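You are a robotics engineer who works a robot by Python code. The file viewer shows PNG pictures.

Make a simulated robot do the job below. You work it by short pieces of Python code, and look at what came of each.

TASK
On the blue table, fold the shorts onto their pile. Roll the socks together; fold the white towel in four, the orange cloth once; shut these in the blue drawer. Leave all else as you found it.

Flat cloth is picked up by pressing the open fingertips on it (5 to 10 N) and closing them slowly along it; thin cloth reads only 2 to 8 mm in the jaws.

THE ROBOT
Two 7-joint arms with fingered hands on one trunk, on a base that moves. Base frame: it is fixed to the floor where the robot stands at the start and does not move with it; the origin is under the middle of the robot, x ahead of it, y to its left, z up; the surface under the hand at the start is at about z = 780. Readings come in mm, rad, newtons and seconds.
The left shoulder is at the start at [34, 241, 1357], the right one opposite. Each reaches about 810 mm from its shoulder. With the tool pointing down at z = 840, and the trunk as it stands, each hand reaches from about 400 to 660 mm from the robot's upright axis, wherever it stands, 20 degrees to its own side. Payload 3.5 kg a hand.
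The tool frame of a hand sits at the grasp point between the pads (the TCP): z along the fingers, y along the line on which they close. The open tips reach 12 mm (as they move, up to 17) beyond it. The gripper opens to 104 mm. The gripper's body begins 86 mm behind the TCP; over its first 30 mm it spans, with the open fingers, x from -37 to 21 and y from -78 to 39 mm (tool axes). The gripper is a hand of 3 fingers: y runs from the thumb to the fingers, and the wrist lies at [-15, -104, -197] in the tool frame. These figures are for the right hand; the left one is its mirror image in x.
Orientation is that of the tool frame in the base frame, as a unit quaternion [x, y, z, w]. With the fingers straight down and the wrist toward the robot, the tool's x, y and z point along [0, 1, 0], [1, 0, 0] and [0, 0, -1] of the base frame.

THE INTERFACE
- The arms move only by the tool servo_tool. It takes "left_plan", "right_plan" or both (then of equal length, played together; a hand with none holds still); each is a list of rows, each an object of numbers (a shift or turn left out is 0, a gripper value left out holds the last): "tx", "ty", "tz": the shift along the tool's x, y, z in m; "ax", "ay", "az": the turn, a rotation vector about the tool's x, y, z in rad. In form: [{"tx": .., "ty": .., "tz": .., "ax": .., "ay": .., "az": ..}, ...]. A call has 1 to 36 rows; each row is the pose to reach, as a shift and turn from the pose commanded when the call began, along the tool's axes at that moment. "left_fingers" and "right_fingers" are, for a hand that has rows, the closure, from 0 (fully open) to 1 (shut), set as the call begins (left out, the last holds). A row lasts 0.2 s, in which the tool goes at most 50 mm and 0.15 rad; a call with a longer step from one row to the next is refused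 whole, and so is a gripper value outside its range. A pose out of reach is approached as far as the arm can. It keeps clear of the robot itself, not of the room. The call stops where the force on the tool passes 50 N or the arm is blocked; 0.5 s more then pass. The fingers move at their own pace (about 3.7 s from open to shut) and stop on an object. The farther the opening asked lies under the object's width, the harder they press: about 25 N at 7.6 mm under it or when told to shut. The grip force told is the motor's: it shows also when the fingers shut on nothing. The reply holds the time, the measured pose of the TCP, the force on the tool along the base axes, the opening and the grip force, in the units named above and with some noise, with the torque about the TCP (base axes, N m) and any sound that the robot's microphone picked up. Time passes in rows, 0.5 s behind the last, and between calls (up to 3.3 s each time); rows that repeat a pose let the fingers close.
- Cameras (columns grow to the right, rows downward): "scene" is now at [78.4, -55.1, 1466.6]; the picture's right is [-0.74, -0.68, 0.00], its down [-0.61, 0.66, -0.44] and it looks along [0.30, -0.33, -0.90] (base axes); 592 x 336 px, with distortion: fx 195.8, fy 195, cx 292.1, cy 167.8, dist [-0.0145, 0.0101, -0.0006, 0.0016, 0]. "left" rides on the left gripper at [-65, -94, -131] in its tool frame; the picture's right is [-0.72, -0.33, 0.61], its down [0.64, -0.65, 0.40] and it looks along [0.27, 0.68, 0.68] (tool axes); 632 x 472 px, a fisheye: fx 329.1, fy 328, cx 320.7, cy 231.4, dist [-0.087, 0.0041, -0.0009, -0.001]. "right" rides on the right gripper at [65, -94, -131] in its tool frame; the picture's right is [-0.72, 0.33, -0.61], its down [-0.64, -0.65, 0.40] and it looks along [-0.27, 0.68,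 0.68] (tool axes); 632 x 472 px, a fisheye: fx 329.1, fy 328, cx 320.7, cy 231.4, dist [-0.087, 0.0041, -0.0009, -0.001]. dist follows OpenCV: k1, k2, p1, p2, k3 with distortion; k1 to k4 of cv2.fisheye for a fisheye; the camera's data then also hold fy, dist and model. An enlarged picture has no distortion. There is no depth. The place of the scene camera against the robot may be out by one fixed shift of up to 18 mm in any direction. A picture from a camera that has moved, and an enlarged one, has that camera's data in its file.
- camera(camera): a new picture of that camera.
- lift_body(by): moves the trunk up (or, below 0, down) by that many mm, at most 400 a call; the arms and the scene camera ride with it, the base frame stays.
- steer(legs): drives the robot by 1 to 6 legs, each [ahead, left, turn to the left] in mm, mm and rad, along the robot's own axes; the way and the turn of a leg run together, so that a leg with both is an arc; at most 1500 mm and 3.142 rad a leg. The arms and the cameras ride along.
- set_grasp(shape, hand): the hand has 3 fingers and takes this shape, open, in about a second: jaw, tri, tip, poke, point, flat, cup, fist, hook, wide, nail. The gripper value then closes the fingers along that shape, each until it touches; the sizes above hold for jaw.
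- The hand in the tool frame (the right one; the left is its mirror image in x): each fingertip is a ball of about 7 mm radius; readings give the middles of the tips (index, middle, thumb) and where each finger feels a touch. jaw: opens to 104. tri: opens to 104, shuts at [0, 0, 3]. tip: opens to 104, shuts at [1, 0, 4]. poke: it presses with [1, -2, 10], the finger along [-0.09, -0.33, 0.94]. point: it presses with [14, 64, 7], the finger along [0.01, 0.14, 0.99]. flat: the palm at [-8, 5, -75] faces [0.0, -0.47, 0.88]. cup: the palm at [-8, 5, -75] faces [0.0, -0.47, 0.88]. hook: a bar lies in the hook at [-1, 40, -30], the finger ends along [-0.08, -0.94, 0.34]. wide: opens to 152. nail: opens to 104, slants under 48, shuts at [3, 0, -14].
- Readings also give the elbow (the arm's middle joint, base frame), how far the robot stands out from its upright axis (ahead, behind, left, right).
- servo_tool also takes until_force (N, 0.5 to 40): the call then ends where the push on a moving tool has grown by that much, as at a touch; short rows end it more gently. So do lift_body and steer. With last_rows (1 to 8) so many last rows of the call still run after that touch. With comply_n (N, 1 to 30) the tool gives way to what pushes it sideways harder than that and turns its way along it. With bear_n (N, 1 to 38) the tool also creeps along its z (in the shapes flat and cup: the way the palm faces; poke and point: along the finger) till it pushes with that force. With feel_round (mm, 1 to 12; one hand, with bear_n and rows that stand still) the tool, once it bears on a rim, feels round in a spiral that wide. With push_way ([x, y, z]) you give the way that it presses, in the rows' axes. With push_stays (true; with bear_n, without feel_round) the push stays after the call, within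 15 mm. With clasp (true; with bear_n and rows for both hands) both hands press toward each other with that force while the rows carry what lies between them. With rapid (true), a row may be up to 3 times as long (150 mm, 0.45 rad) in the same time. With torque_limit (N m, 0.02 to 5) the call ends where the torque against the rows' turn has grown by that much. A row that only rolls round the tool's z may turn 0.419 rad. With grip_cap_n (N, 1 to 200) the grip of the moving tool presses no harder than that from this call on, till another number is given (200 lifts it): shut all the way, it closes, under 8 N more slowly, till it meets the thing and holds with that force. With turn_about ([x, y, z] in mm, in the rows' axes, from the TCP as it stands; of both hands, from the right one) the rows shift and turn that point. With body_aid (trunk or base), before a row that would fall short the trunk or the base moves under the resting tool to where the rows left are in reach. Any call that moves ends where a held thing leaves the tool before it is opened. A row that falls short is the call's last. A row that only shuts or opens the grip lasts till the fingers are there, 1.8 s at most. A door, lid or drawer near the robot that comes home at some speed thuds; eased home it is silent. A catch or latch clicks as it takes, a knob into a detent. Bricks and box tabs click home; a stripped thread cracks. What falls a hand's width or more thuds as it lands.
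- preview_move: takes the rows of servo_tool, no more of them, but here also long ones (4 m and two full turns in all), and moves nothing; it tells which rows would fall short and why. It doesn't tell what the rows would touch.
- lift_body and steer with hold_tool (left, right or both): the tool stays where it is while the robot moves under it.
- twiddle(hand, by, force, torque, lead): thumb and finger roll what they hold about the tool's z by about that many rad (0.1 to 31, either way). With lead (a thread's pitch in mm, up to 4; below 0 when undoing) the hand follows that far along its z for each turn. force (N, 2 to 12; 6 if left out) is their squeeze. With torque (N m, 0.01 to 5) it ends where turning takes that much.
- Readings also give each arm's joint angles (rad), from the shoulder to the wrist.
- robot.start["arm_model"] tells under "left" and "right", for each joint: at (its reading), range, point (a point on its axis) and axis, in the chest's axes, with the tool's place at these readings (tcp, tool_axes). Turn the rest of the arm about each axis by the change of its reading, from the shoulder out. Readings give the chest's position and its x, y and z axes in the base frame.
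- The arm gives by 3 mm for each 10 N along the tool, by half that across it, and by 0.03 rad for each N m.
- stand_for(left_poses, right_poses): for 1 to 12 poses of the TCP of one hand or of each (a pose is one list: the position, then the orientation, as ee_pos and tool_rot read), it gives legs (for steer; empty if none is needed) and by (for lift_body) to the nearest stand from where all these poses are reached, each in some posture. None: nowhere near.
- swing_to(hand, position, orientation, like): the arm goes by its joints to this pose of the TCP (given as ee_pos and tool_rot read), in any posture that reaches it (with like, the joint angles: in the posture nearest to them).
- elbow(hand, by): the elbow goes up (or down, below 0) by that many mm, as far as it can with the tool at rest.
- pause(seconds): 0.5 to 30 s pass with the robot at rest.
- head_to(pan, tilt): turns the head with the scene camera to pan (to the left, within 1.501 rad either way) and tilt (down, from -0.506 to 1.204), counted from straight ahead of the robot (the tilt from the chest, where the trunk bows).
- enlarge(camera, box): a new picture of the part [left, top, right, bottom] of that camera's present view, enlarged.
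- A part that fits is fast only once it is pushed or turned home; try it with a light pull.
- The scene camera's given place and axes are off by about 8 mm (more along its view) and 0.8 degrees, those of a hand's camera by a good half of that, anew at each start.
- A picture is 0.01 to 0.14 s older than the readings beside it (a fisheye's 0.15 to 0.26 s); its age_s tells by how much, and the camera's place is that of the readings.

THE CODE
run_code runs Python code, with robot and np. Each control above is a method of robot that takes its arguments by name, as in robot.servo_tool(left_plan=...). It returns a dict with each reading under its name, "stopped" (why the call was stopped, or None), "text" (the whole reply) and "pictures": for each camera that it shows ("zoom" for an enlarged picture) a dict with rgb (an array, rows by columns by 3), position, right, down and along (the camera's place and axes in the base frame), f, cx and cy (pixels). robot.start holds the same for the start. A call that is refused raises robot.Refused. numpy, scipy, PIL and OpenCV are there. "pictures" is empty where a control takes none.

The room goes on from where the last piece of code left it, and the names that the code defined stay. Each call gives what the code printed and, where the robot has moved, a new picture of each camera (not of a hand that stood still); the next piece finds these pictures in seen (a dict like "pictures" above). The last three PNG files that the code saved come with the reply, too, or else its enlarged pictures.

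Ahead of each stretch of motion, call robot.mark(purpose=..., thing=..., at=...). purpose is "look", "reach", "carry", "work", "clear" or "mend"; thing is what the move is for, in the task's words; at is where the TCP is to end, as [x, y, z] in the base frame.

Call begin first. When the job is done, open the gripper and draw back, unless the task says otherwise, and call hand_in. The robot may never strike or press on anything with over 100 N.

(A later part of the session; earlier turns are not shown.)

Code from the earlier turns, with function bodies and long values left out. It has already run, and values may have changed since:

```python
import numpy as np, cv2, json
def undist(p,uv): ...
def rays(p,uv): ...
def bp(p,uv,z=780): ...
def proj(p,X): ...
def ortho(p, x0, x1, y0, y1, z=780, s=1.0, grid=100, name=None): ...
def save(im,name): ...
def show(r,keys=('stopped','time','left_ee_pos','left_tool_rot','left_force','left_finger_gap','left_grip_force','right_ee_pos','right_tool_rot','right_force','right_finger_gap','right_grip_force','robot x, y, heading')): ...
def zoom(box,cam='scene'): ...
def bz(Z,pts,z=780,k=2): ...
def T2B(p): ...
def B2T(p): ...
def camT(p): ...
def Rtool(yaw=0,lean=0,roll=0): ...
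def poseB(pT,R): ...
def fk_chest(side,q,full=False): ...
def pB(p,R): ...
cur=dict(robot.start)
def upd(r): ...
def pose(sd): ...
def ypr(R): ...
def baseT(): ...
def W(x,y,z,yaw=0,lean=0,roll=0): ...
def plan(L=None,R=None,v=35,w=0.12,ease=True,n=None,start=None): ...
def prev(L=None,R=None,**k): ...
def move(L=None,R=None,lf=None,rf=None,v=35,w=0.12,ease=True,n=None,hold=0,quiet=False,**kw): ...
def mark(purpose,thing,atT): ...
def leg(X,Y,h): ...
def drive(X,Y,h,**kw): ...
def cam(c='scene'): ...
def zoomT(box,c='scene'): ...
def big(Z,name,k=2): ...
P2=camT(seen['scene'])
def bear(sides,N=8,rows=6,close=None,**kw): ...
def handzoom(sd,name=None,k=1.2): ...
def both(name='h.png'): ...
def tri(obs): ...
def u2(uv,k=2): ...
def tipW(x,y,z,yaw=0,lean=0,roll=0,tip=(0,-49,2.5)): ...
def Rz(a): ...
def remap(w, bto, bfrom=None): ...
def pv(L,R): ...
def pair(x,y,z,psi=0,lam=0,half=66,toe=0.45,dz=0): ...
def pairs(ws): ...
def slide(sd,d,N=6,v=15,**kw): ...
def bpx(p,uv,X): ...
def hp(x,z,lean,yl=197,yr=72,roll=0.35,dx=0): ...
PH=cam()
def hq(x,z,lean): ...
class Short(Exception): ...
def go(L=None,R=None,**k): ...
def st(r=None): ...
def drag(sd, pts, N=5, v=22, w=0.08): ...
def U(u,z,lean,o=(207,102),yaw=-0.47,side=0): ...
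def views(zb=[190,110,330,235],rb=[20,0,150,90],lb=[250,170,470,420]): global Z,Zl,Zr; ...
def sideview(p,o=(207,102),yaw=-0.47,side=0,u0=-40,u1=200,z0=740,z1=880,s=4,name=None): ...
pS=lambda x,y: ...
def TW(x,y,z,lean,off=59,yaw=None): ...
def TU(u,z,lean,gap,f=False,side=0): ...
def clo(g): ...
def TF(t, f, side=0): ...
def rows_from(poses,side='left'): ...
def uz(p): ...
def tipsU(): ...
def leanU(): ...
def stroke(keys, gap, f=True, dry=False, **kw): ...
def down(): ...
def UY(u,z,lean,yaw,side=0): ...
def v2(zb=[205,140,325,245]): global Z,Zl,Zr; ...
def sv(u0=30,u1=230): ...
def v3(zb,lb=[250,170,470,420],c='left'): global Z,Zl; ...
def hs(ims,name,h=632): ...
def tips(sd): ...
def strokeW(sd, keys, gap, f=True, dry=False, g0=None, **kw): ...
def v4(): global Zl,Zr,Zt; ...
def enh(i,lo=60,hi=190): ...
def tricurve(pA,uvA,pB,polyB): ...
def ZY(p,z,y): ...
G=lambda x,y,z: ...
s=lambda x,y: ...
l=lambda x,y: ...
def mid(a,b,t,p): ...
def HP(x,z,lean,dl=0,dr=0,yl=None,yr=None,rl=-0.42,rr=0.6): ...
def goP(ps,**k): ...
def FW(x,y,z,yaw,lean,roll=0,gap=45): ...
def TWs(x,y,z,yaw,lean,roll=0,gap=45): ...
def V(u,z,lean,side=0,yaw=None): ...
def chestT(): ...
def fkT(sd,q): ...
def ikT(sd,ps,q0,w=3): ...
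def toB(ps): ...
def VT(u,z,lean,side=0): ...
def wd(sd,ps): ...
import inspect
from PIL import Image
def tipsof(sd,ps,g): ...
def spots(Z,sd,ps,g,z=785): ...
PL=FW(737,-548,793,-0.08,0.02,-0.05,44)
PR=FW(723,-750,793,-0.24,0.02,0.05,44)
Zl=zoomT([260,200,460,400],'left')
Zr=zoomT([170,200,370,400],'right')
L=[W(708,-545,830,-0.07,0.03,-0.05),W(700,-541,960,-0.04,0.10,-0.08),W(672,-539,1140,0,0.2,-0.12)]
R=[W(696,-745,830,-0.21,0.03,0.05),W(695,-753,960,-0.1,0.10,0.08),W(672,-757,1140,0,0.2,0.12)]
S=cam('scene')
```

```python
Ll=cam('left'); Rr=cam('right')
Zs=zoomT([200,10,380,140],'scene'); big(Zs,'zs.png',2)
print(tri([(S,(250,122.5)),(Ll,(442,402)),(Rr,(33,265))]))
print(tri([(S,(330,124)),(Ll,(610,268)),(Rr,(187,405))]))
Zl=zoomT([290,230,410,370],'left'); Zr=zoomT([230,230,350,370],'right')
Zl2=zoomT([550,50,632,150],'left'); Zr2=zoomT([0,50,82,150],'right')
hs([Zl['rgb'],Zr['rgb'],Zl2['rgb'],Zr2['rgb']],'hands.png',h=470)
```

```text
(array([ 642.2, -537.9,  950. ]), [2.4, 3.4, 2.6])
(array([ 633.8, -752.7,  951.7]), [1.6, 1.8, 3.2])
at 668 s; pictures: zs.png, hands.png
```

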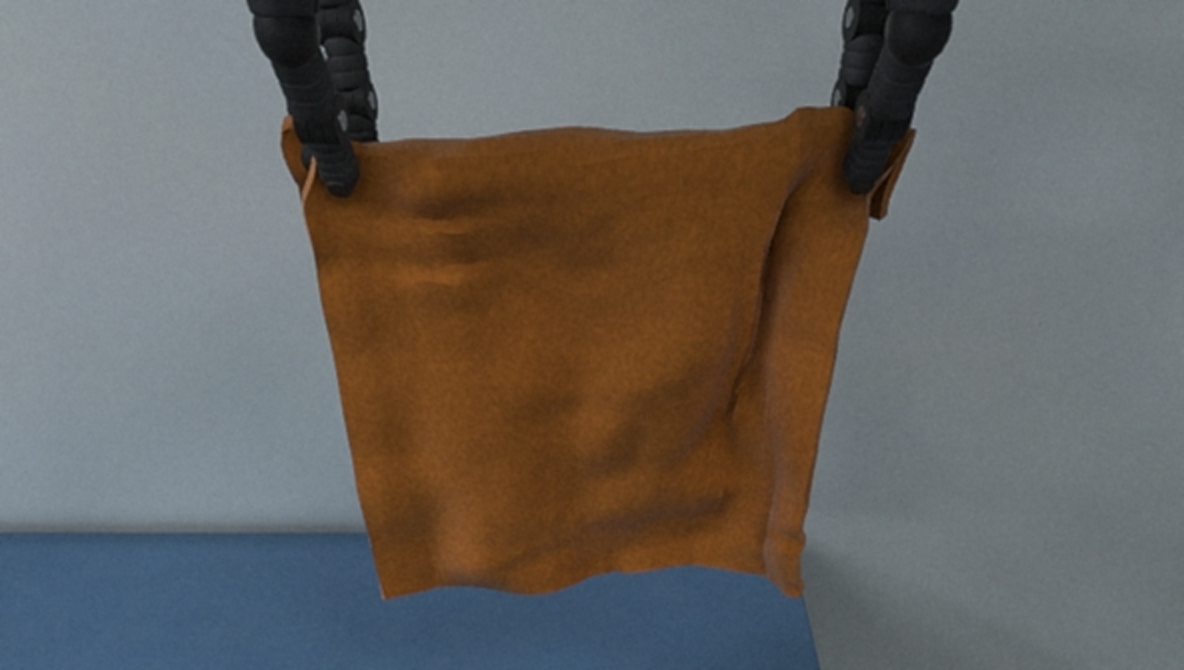

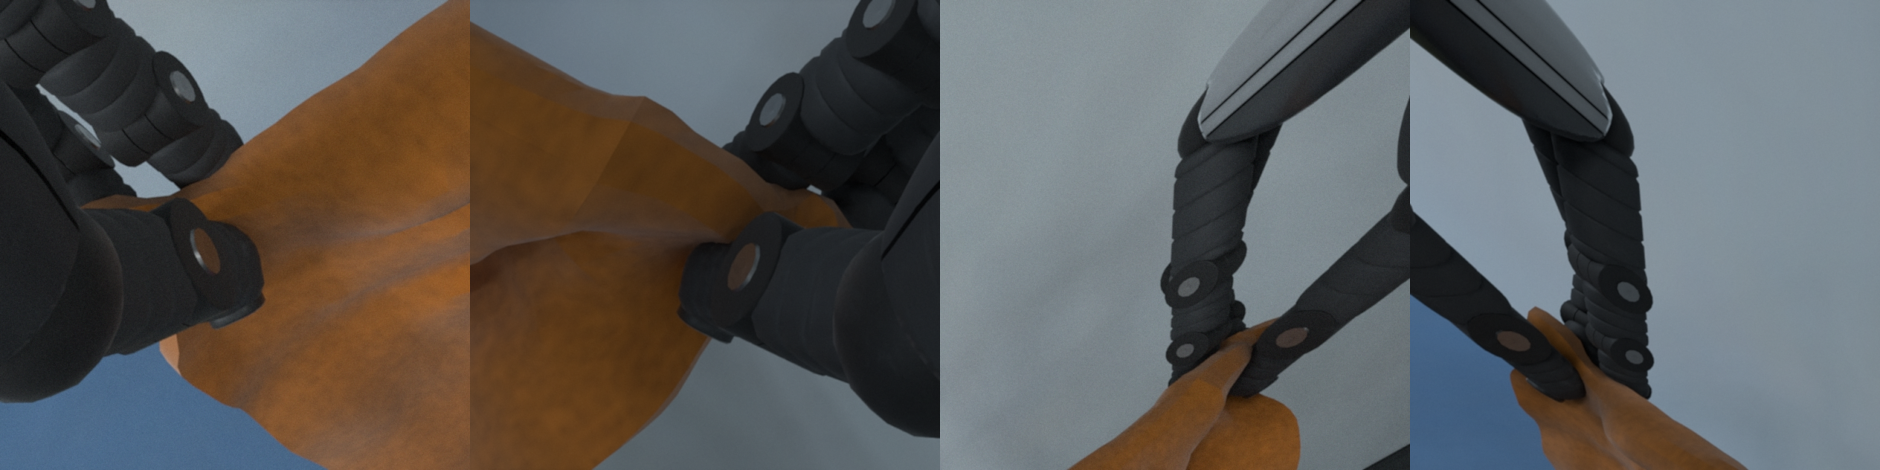

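```python
out=[]
for k,v in list(globals().items()):
    if isinstance(v,dict) and 'rgb' in v and 'along' in v and v['rgb'].shape[1]==592:
        a=np.array(v['along']); az=np.arctan2(a[1],a[0])+0.356
        out.append((k,v['rgb'].shape[0],np.round(v['position']).tolist(),round(az,2),round(float(a[2]),2),round(v['f'])))
for o in out:
    if o[5]<200: print(o)
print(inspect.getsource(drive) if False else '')
Image.fromarray(robot.start['pictures']['scene']['rgb']).resize((1184,672),Image.LANCZOS).save('scene.png')
```

```text
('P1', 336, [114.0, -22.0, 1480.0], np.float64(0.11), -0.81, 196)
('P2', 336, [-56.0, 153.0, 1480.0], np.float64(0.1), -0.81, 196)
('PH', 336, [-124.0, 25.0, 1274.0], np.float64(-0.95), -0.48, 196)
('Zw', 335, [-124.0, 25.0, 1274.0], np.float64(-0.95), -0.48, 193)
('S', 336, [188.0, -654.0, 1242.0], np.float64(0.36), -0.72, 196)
at 668 s; pictures: scene.png
```

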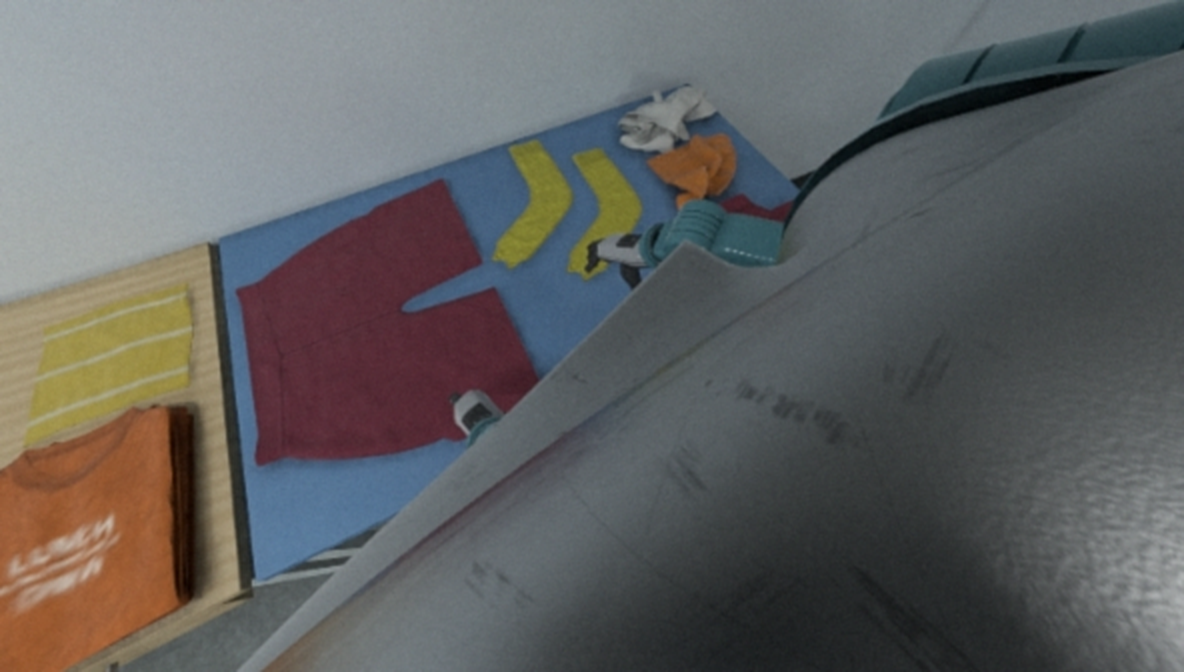

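```python
Image.fromarray(np.vstack([P2['rgb'],PH['rgb']])).resize((1184,1344),Image.LANCZOS).save('scene.png')
import dis
print([ (i.opname,i.argval) for i in dis.get_instructions(drive) if i.opname.startswith(('LOAD','STORE'))])
```

```text
[('LOAD_GLOBAL', 'upd'), ('LOAD_GLOBAL', 'robot'), ('LOAD_ATTR', 'steer'), ('LOAD_CONST', ()), ('LOAD_CONST', 'legs'), ('LOAD_GLOBAL', 'leg'), ('LOAD_FAST_LOAD_FAST', ('X', 'Y')), ('LOAD_FAST', 'h'), ('LOAD_FAST', 'kw'), ('STORE_FAST', 'r'), ('LOAD_GLOBAL', 'st'), ('LOAD_FAST', 'r'), ('LOAD_FAST', 'r')]
at 668 s; pictures: scene.png
```

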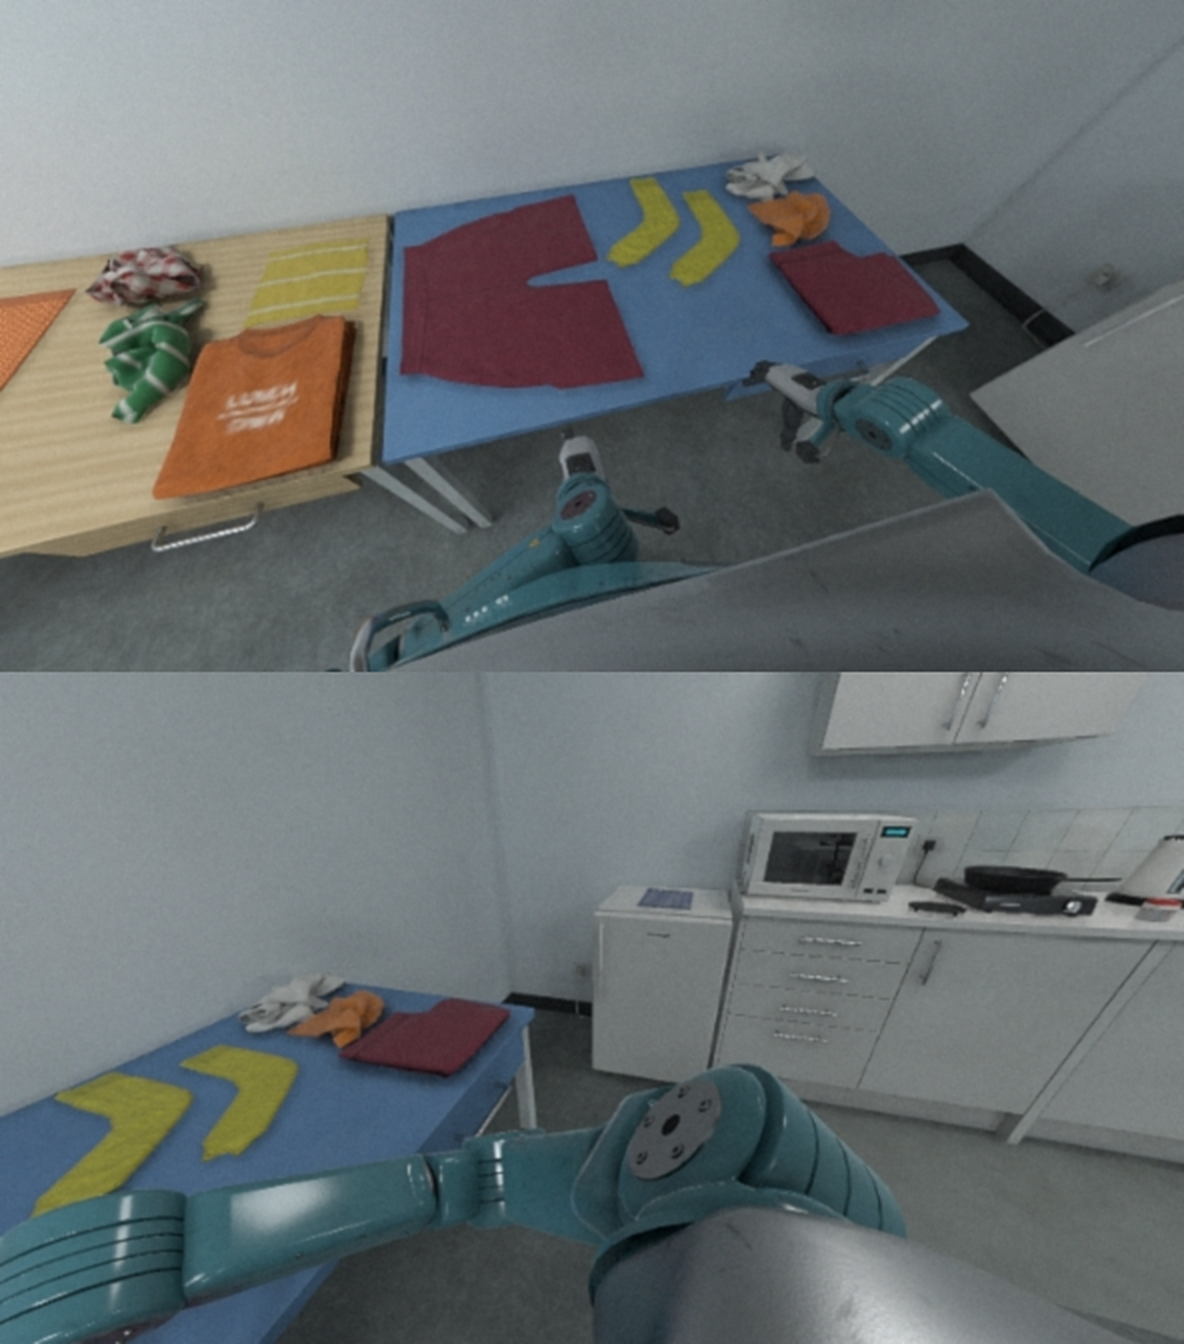

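```python
mark('carry','orange cloth',(405,335,1136))
drive(-290,220,0)
print(cur['stopped'])
```

```text
l [ 412.5  326.9 1135.7] ypr [-0.02  0.19 -0.12] F [-0.2 -2.9 -0.8] gap 0.0 grip 25.2 elb [ 100.  543. 1175.] | r [ 410.   111.1 1136.1] ypr [-0.01  0.19  0.11] F [0.6 3.6 1.1] gap 0.0 grip 24.9 elb [ 111.  -59. 1119.]
   base [-283.7   222.69   -0.01] chest z 1109.8 t 673.3
None
at 673 s; pictures: scene, right, left
```

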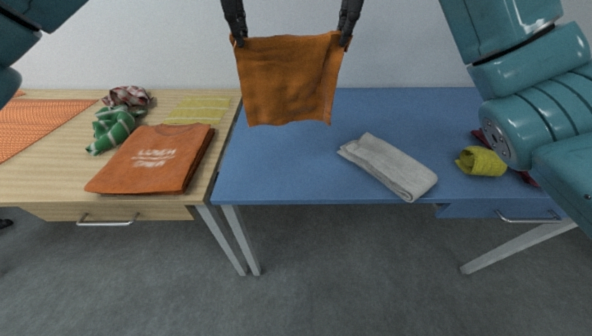

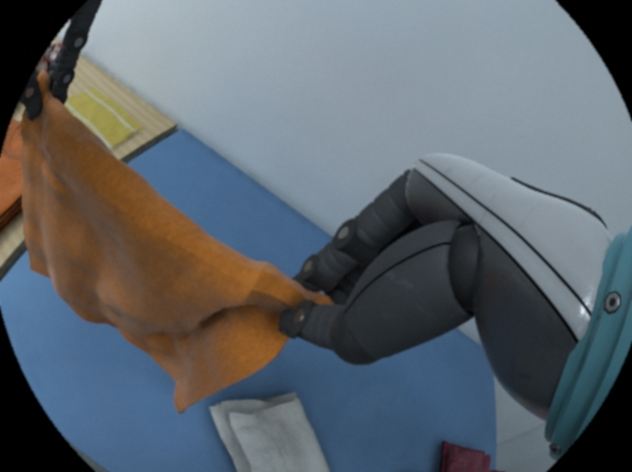

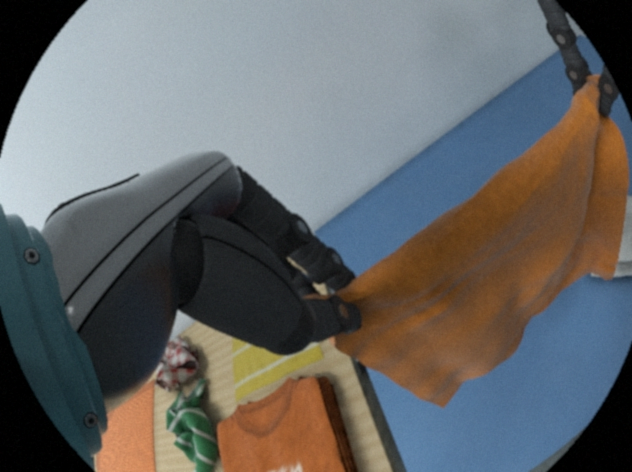

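```python
S=cam('scene')
o=ortho(S,150,700,-500,550,z=780,s=1.2,grid=50,name='ortho.png')
Z=zoomT([0,150,130,290],'scene'); big(Z,'zs.png',1)
YL,YR=326,114
for (x,z,le,ro) in [(225,900,0,0.15),(300,850,-0.15,0.15),(380,830,-0.25,0.15),(330,850,0.3,0.3),(275,820,0.8,0.4)]:
    a,b=HP(x,z,le,rl=-ro,rr=ro); print(x,z,wd('left',a),wd('right',b),a[0],b[0])
```

```text
225 900 319 323 [225. 326. 900.] [225. 114. 900.]
300 850 424 428 [300. 326. 850.] [300. 114. 850.]
380 830 524 528 [380. 326. 830.] [380. 114. 830.]
330 850 384 388 [330. 326. 850.] [330. 114. 850.]
275 820 359 362 [275. 326. 820.] [275. 114. 820.]
at 675 s; pictures: ortho.png, zs.png
```

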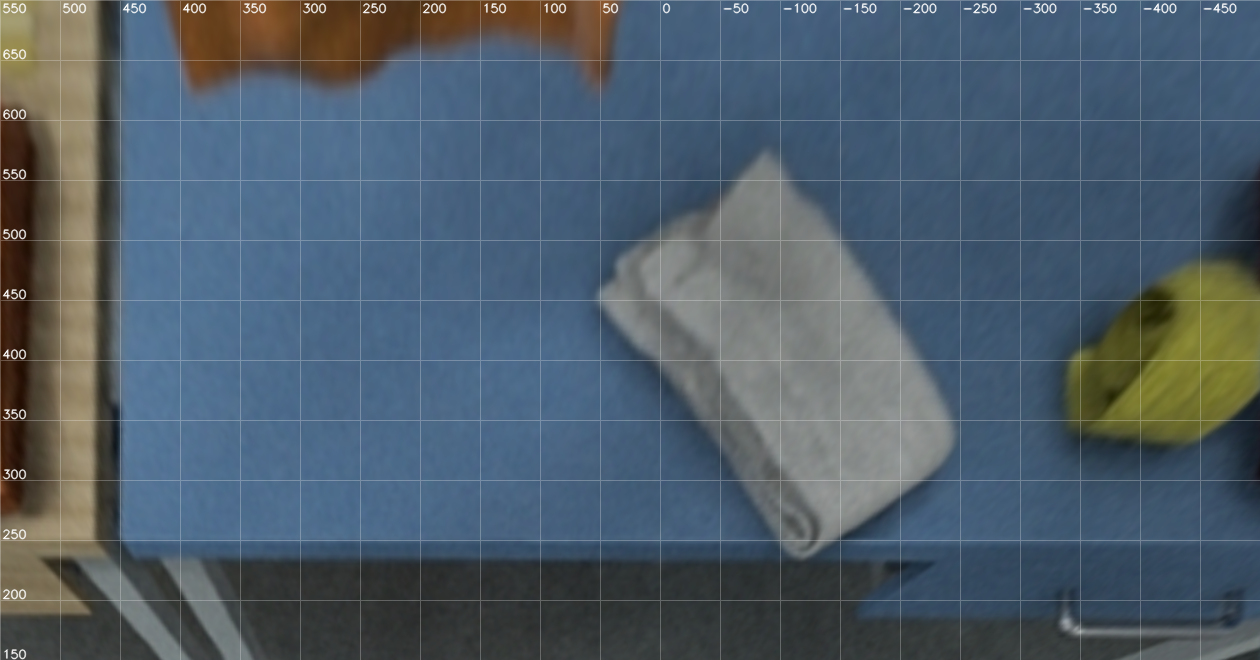

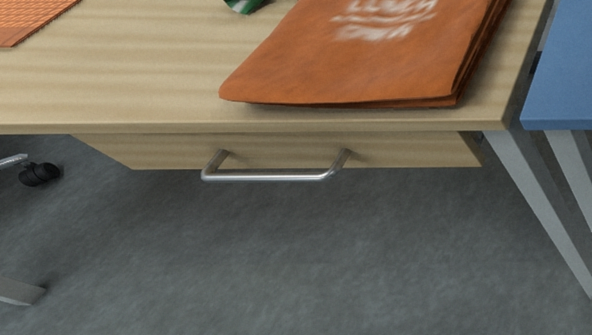

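```python
YL,YR=325,114
mark('work','orange cloth',(372,325,832))
ps=[HP(305,1090,0.15,rl=-0.14,rr=0.14),HP(226,990,0.05,rl=-0.17,rr=0.17),HP(218,900,-0.05,rl=-0.18,rr=0.18),HP(262,848,-0.15,rl=-0.18,rr=0.18),HP(372,832,-0.22,rl=-0.18,rr=0.18)]
goP(ps,v=26,w=0.08)
S=cam('scene'); Ll=cam('left'); Rr=cam('right')
Zs=zoomT([215,120,375,230],'scene'); big(Zs,'zs.png',2)
o=ortho(Zs,170,450,50,400,z=785,s=2.5,grid=50,name='ortho.png')
```

```text
l [372.1 324.9 832.5] ypr [ 0.   -0.22 -0.18] F [-0.3 -0.7  0. ] gap 0.0 grip 24.9 elb [  97.  555. 1038.] | r [371.4 114.3 831.9] ypr [ 0.   -0.22  0.18] F [ 0.7  1.2 -0.1] gap 0.0 grip 25.3 elb [  86.  -95. 1001.]
   base [-283.81  222.97   -0.01] chest z 1109.0 t 679.7
at 681 s; pictures: scene, right, left, zs.png, ortho.png
```

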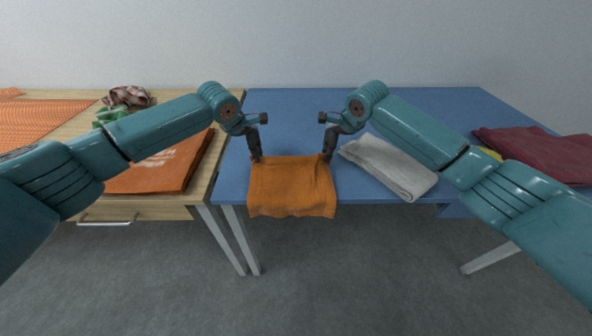

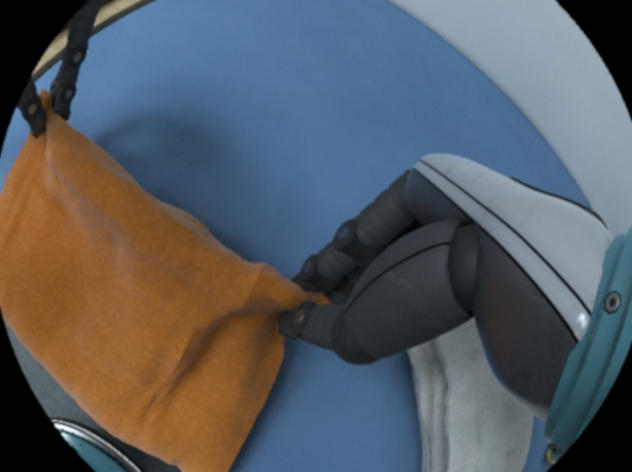

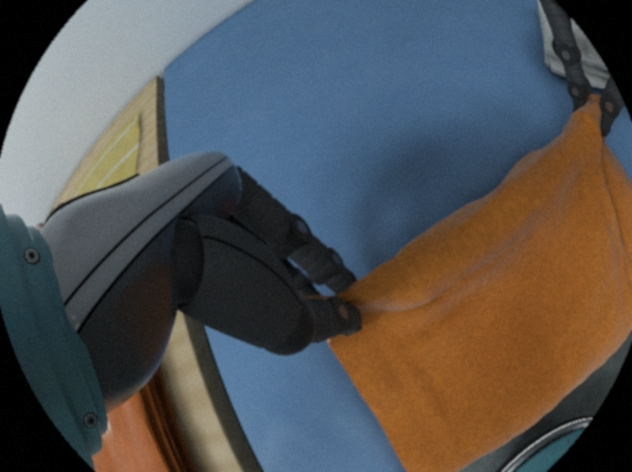

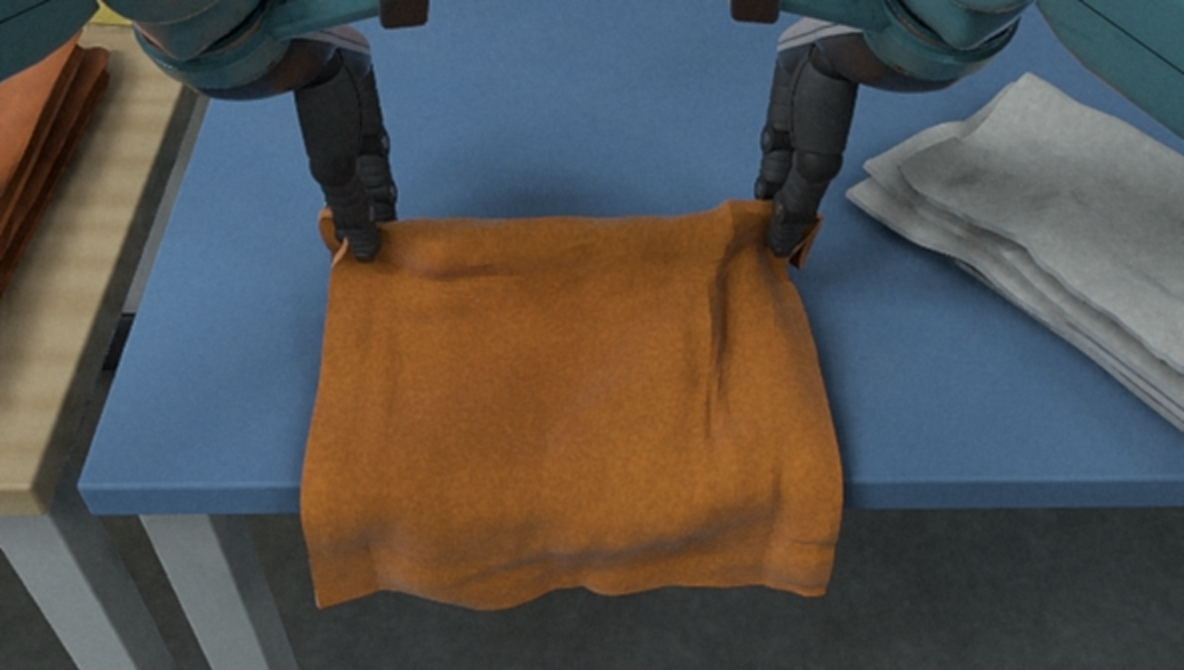

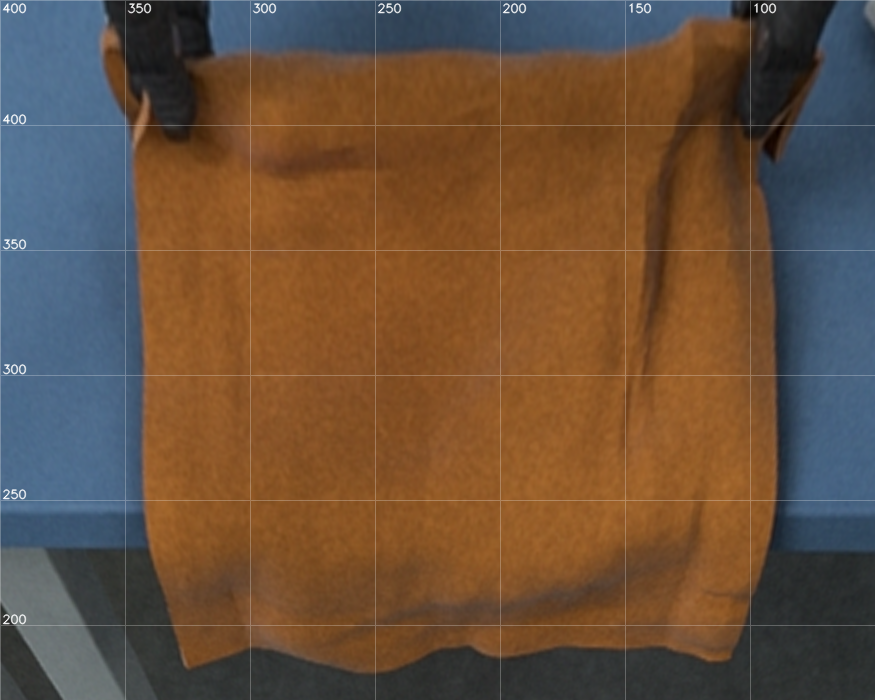

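```python
YL,YR=323,115
mark('work','orange cloth',(325,323,845))
ps=[HP(398,829,-0.2,rl=-0.18,rr=0.18),HP(414,830,-0.15,rl=-0.18,rr=0.18),HP(402,840,-0.03,rl=-0.2,rr=0.2),HP(362,848,0.2,rl=-0.25,rr=0.25),HP(328,845,0.42,rl=-0.3,rr=0.3)]
goP(ps,v=12,w=0.06)
S=cam('scene'); Ll=cam('left'); Rr=cam('right')
Zs=zoomT([215,120,375,230],'scene'); big(Zs,'zs.png',2)
o=ortho(Zs,170,450,50,400,z=785,s=2.5,grid=50,name='ortho.png')
```

```text
l [327.9 323.7 844.6] ypr [-0.    0.41 -0.3 ] F [ 1.6  1.  -1.3] gap 0.0 grip 25.0 elb [ 27. 643. 986.] | r [328.  114.8 845.1] ypr [-0.01  0.42  0.31] F [0.3 0.9 1.9] gap 0.0 grip 25.0 elb [  -2. -185.  934.]
   base [-283.81  222.97   -0.01] chest z 1109.7 t 685.3
at 685 s; pictures: scene, right, left, zs.png, ortho.png
```

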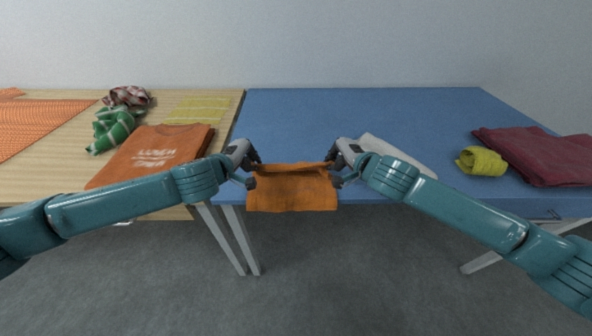

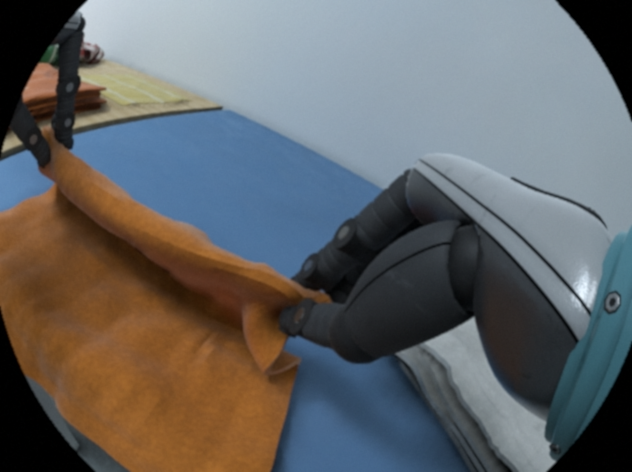

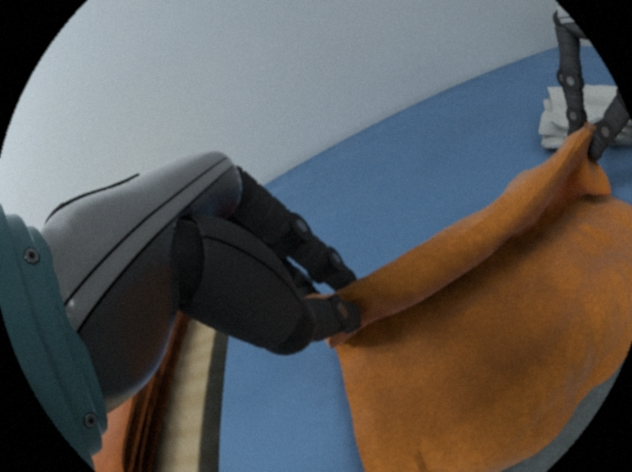

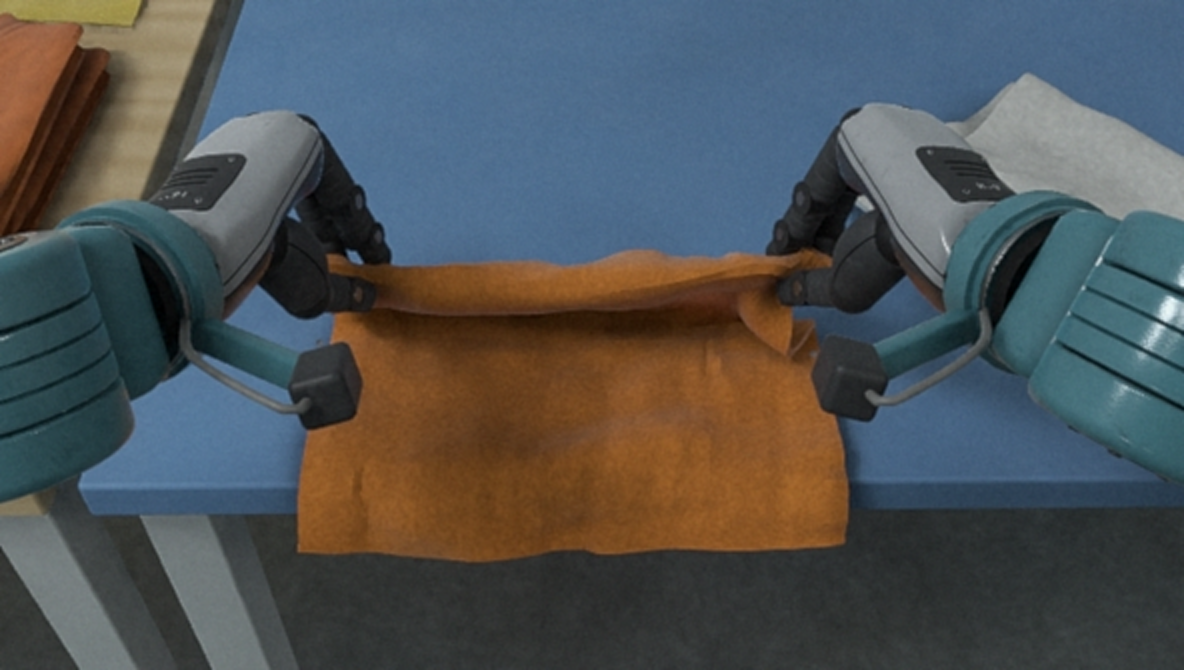

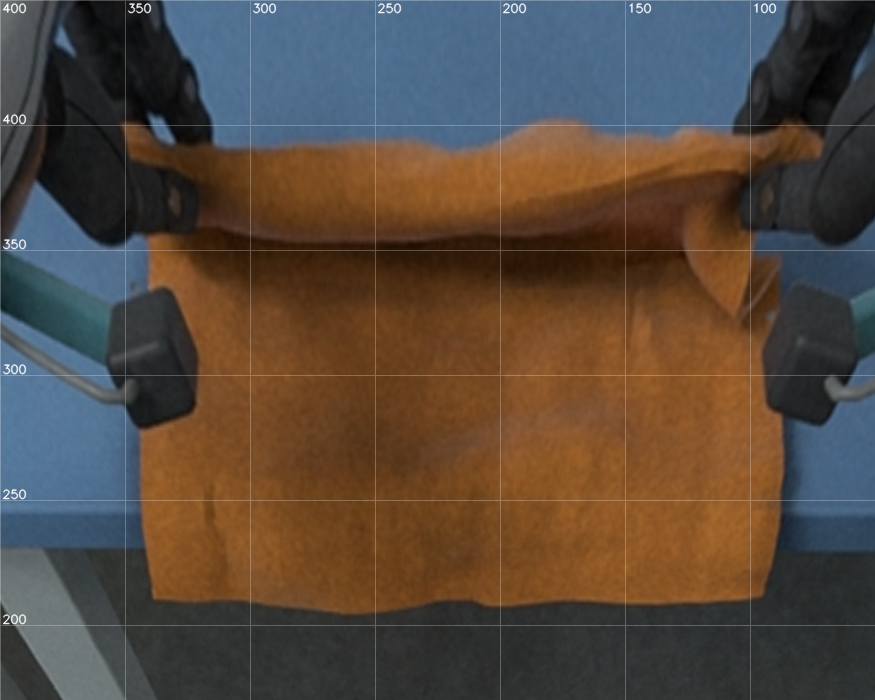

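```python
mark('work','orange cloth',(276,323,824))
ps=[HP(300,839,0.62,rl=-0.32,rr=0.32),HP(276,825,0.82,rl=-0.33,rr=0.33)]
goP(ps,v=11,w=0.06)
S=cam('scene'); Ll=cam('left'); Rr=cam('right')
Zs=zoomT([215,130,375,230],'scene'); big(Zs,'zs.png',2)
o=ortho(Zs,170,450,50,400,z=790,s=2.5,grid=50,name='ortho.png')
Zl2=zoomT([480,80,632,300],'left'); Zr2=zoomT([0,80,152,300],'right')
hs([Zr2['rgb'],Zl2['rgb']],'hands.png',h=800)
print(cur['left_joint angles'],cur['right_joint angles'])
```

```text
l [275.6 322.5 824.4] ypr [ 0.    0.83 -0.33] F [ 2.5  1.6 -1.7] gap 0.0 grip 24.6 elb [-35. 654. 925.] | r [276.1 115.  824.9] ypr [0.   0.82 0.32] F [0.9 1.  2.5] gap 0.0 grip 25.0 elb [ -89. -192.  876.]
   base [-283.81  222.97   -0.01] chest z 1109.4 t 687.4
[0.874, 0.792, -1.361, 2.047, -0.77, -0.979, 1.897] [0.576, 0.677, -0.974, 2.035, -0.719, -0.773, 1.609]
at 687 s; pictures: scene, right, left, zs.png, ortho.png, hands.png
```

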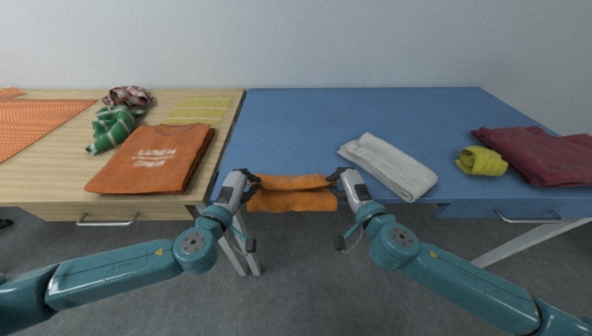

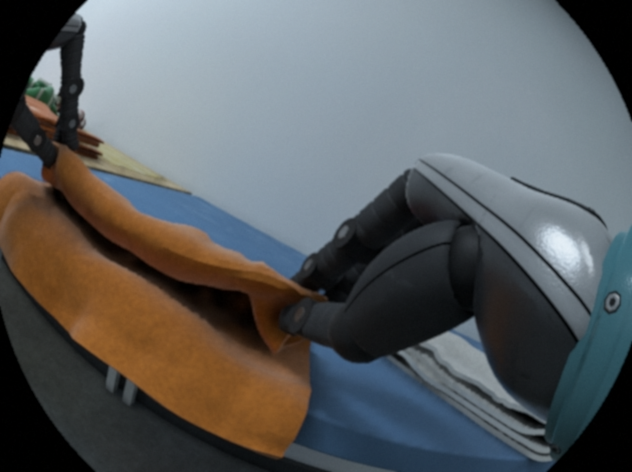

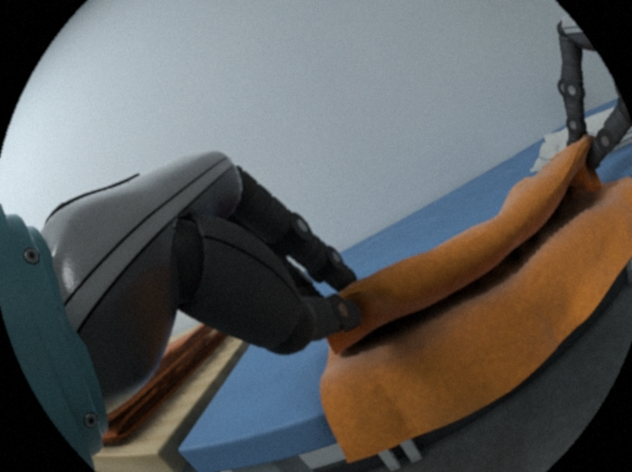

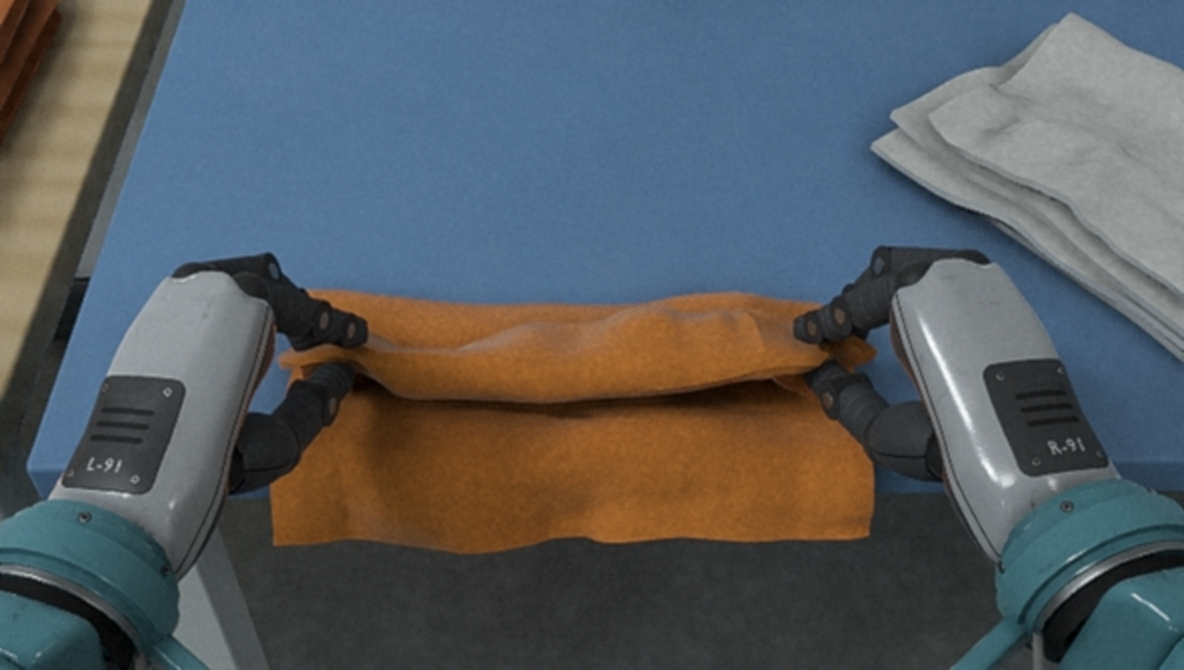

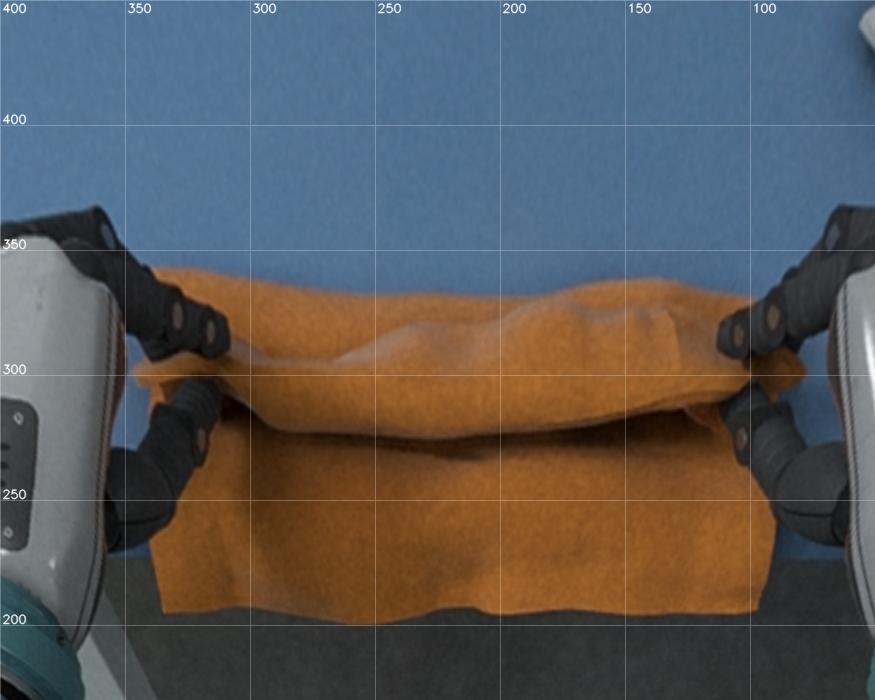

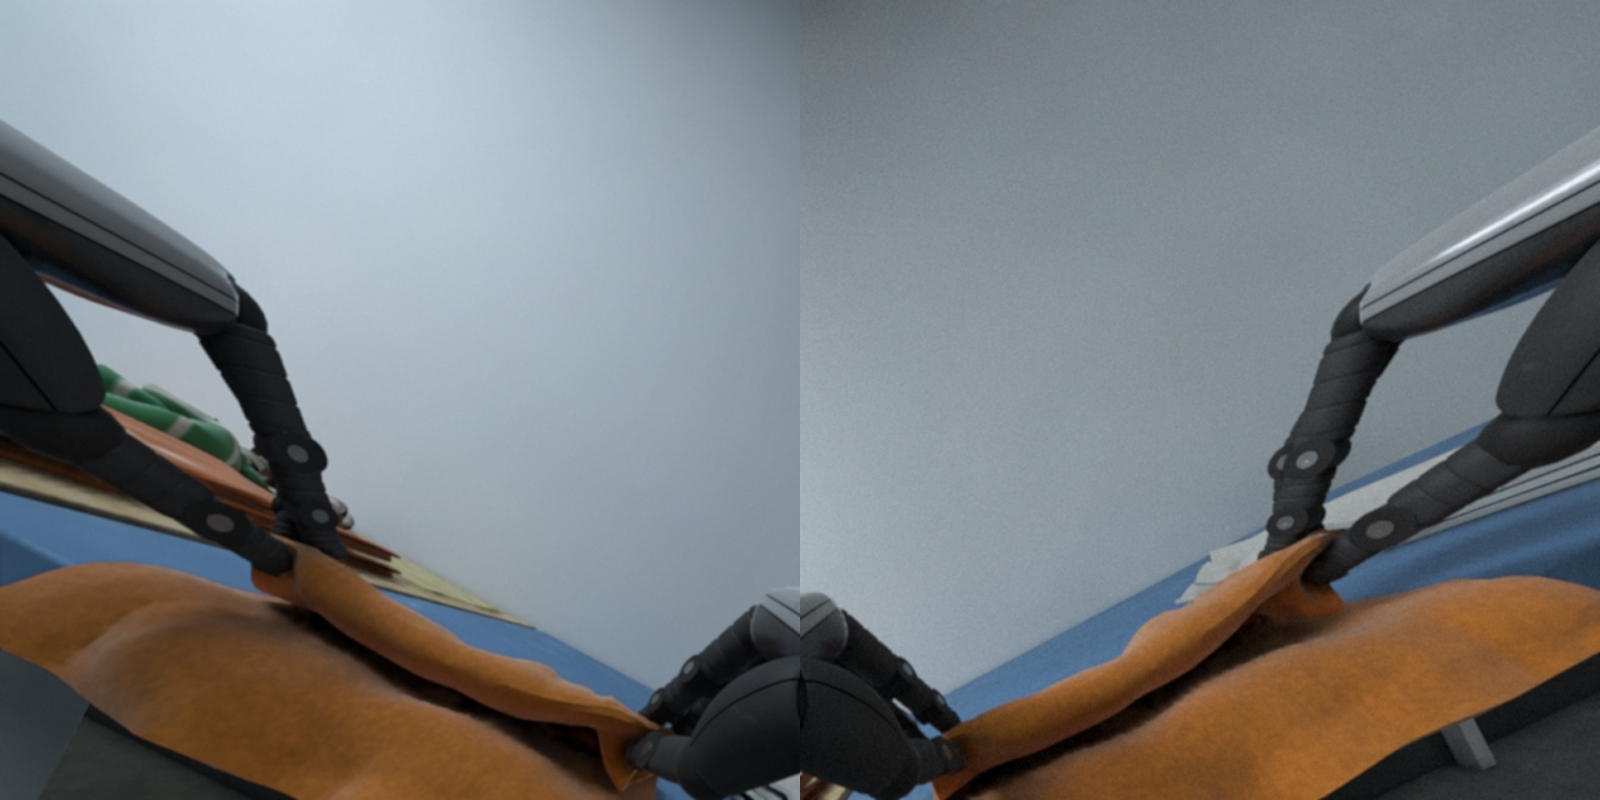

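```python
mark('clear','orange cloth',(268,323,828))
ps=[HP(268,828,0.82,rl=-0.33,rr=0.33)]
goP(ps,n=10,ease=False,lf=clo(54),rf=clo(54))
S=cam('scene'); Ll=cam('left'); Rr=cam('right')
Zs=zoomT([215,130,375,230],'scene'); big(Zs,'zs.png',2)
```

```text
l [268.7 323.1 828.6] ypr [-0.    0.82 -0.33] F [ 1.6  1.7 -2.3] gap 53.6 grip 0.1 elb [-37. 657. 926.] | r [268.5 115.1 827.5] ypr [-0.    0.82  0.33] F [0.1 1.2 2. ] gap 54.0 grip 0.1 elb [ -94. -194.  876.]
   base [-283.81  222.97   -0.01] chest z 1109.4 t 689.8
at 690 s; pictures: scene, right, left, zs.png
```

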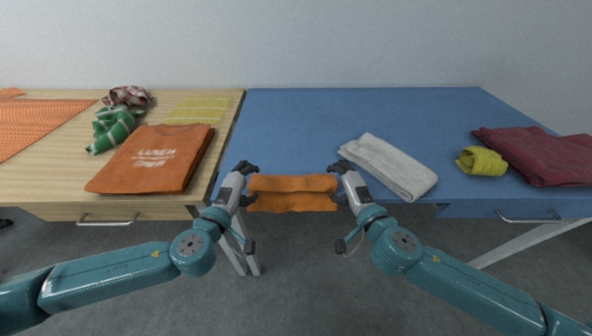

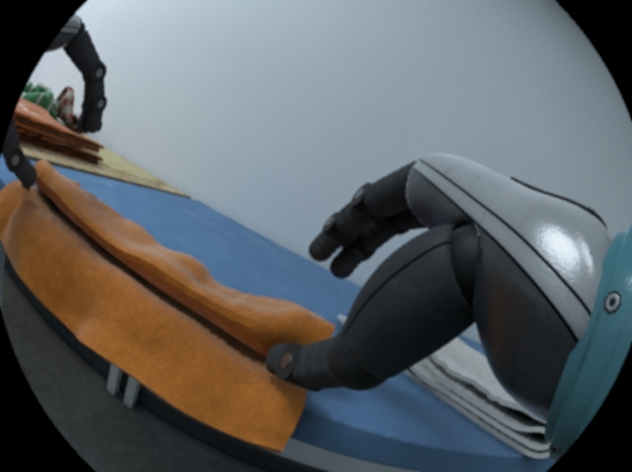

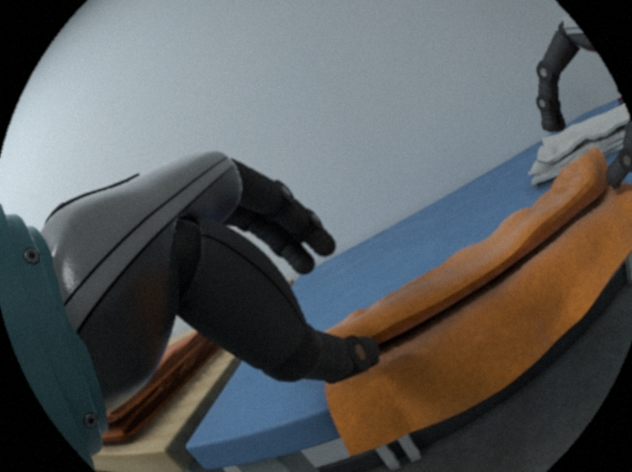

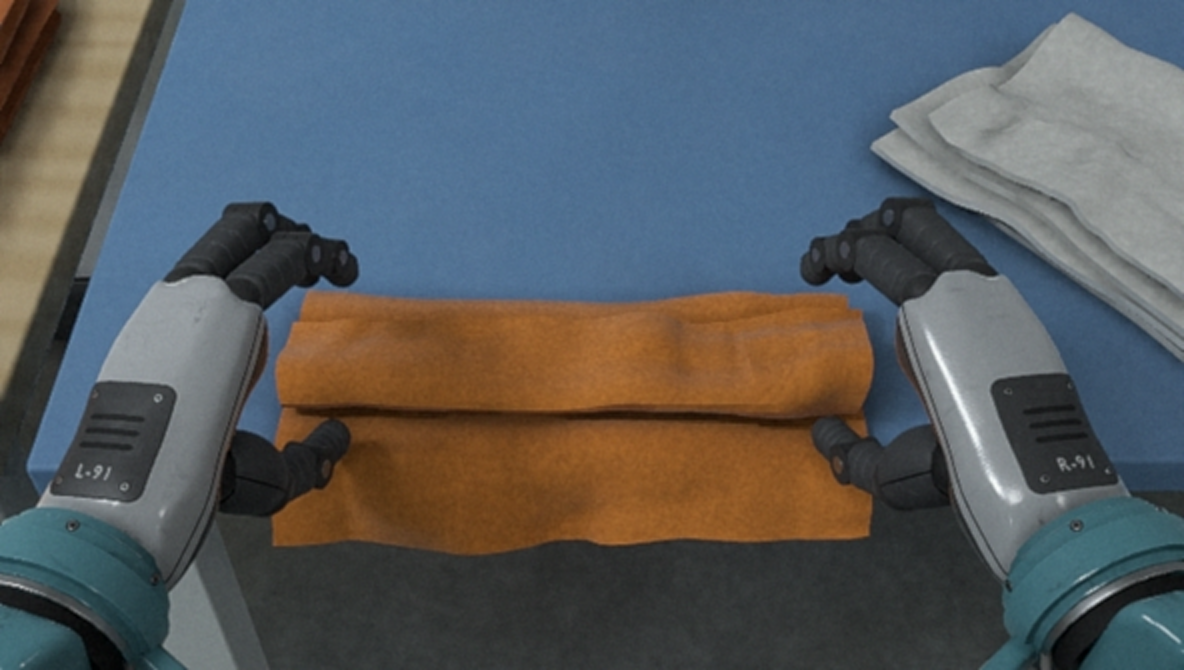

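```python
def pairz(Z,a,b,wid,k=2):
    a=np.array(a)/k; b=np.array(b)/k
    zs=np.arange(740,860,1.0); ws=[np.linalg.norm(bp(Z,a,z)-bp(Z,b,z)) for z in zs]
    z=zs[np.argmin(np.abs(np.array(ws)-wid))]
    return bp(Z,a,z).round()[0],bp(Z,b,z).round()[0]
print('edge w',np.linalg.norm(bp(Zs,(272/2,470/2),784)-bp(Zs,(875/2,466/2),784)))
w0=np.linalg.norm(bp(Zs,(283/2,409/2),784)-bp(Zs,(866/2,418/2),784)); print(w0)
for n,a,b in [('flap hem',(293,322),(863,311)),('fold',(305,293),(847,296)),('roll',(277,385),(873,375)),('rollbottom',(281,403),(863,411)),('hem',(273,546),(868,537))]:
    print(n,pairz(Zs,a,b,255))
Za=zoomT([238,165,278,215],'scene'); Zb=zoomT([310,165,350,215],'scene')
Zl2=zoomT([480,130,632,260],'left'); Zr2=zoomT([0,130,152,260],'right')
hs([Za['rgb'],Zb['rgb']],'zs.png',h=520)
hs([Zr2['rgb'],Zl2['rgb']],'hands.png',h=800)
```

```text
edge w 254.97003541696753
255.49828513938795
flap hem (array([309., 339., 805.]), array([312.,  84., 805.]))
fold (array([341., 340., 789.]), array([336.,  85., 789.]))
roll (array([274., 341., 805.]), array([276.,  86., 805.]))
rollbottom (array([279., 343., 786.]), array([271.,  88., 786.]))
hem (array([225., 343., 756.]), array([226.,  88., 756.]))
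at 690 s; pictures: zs.png, hands.png
```

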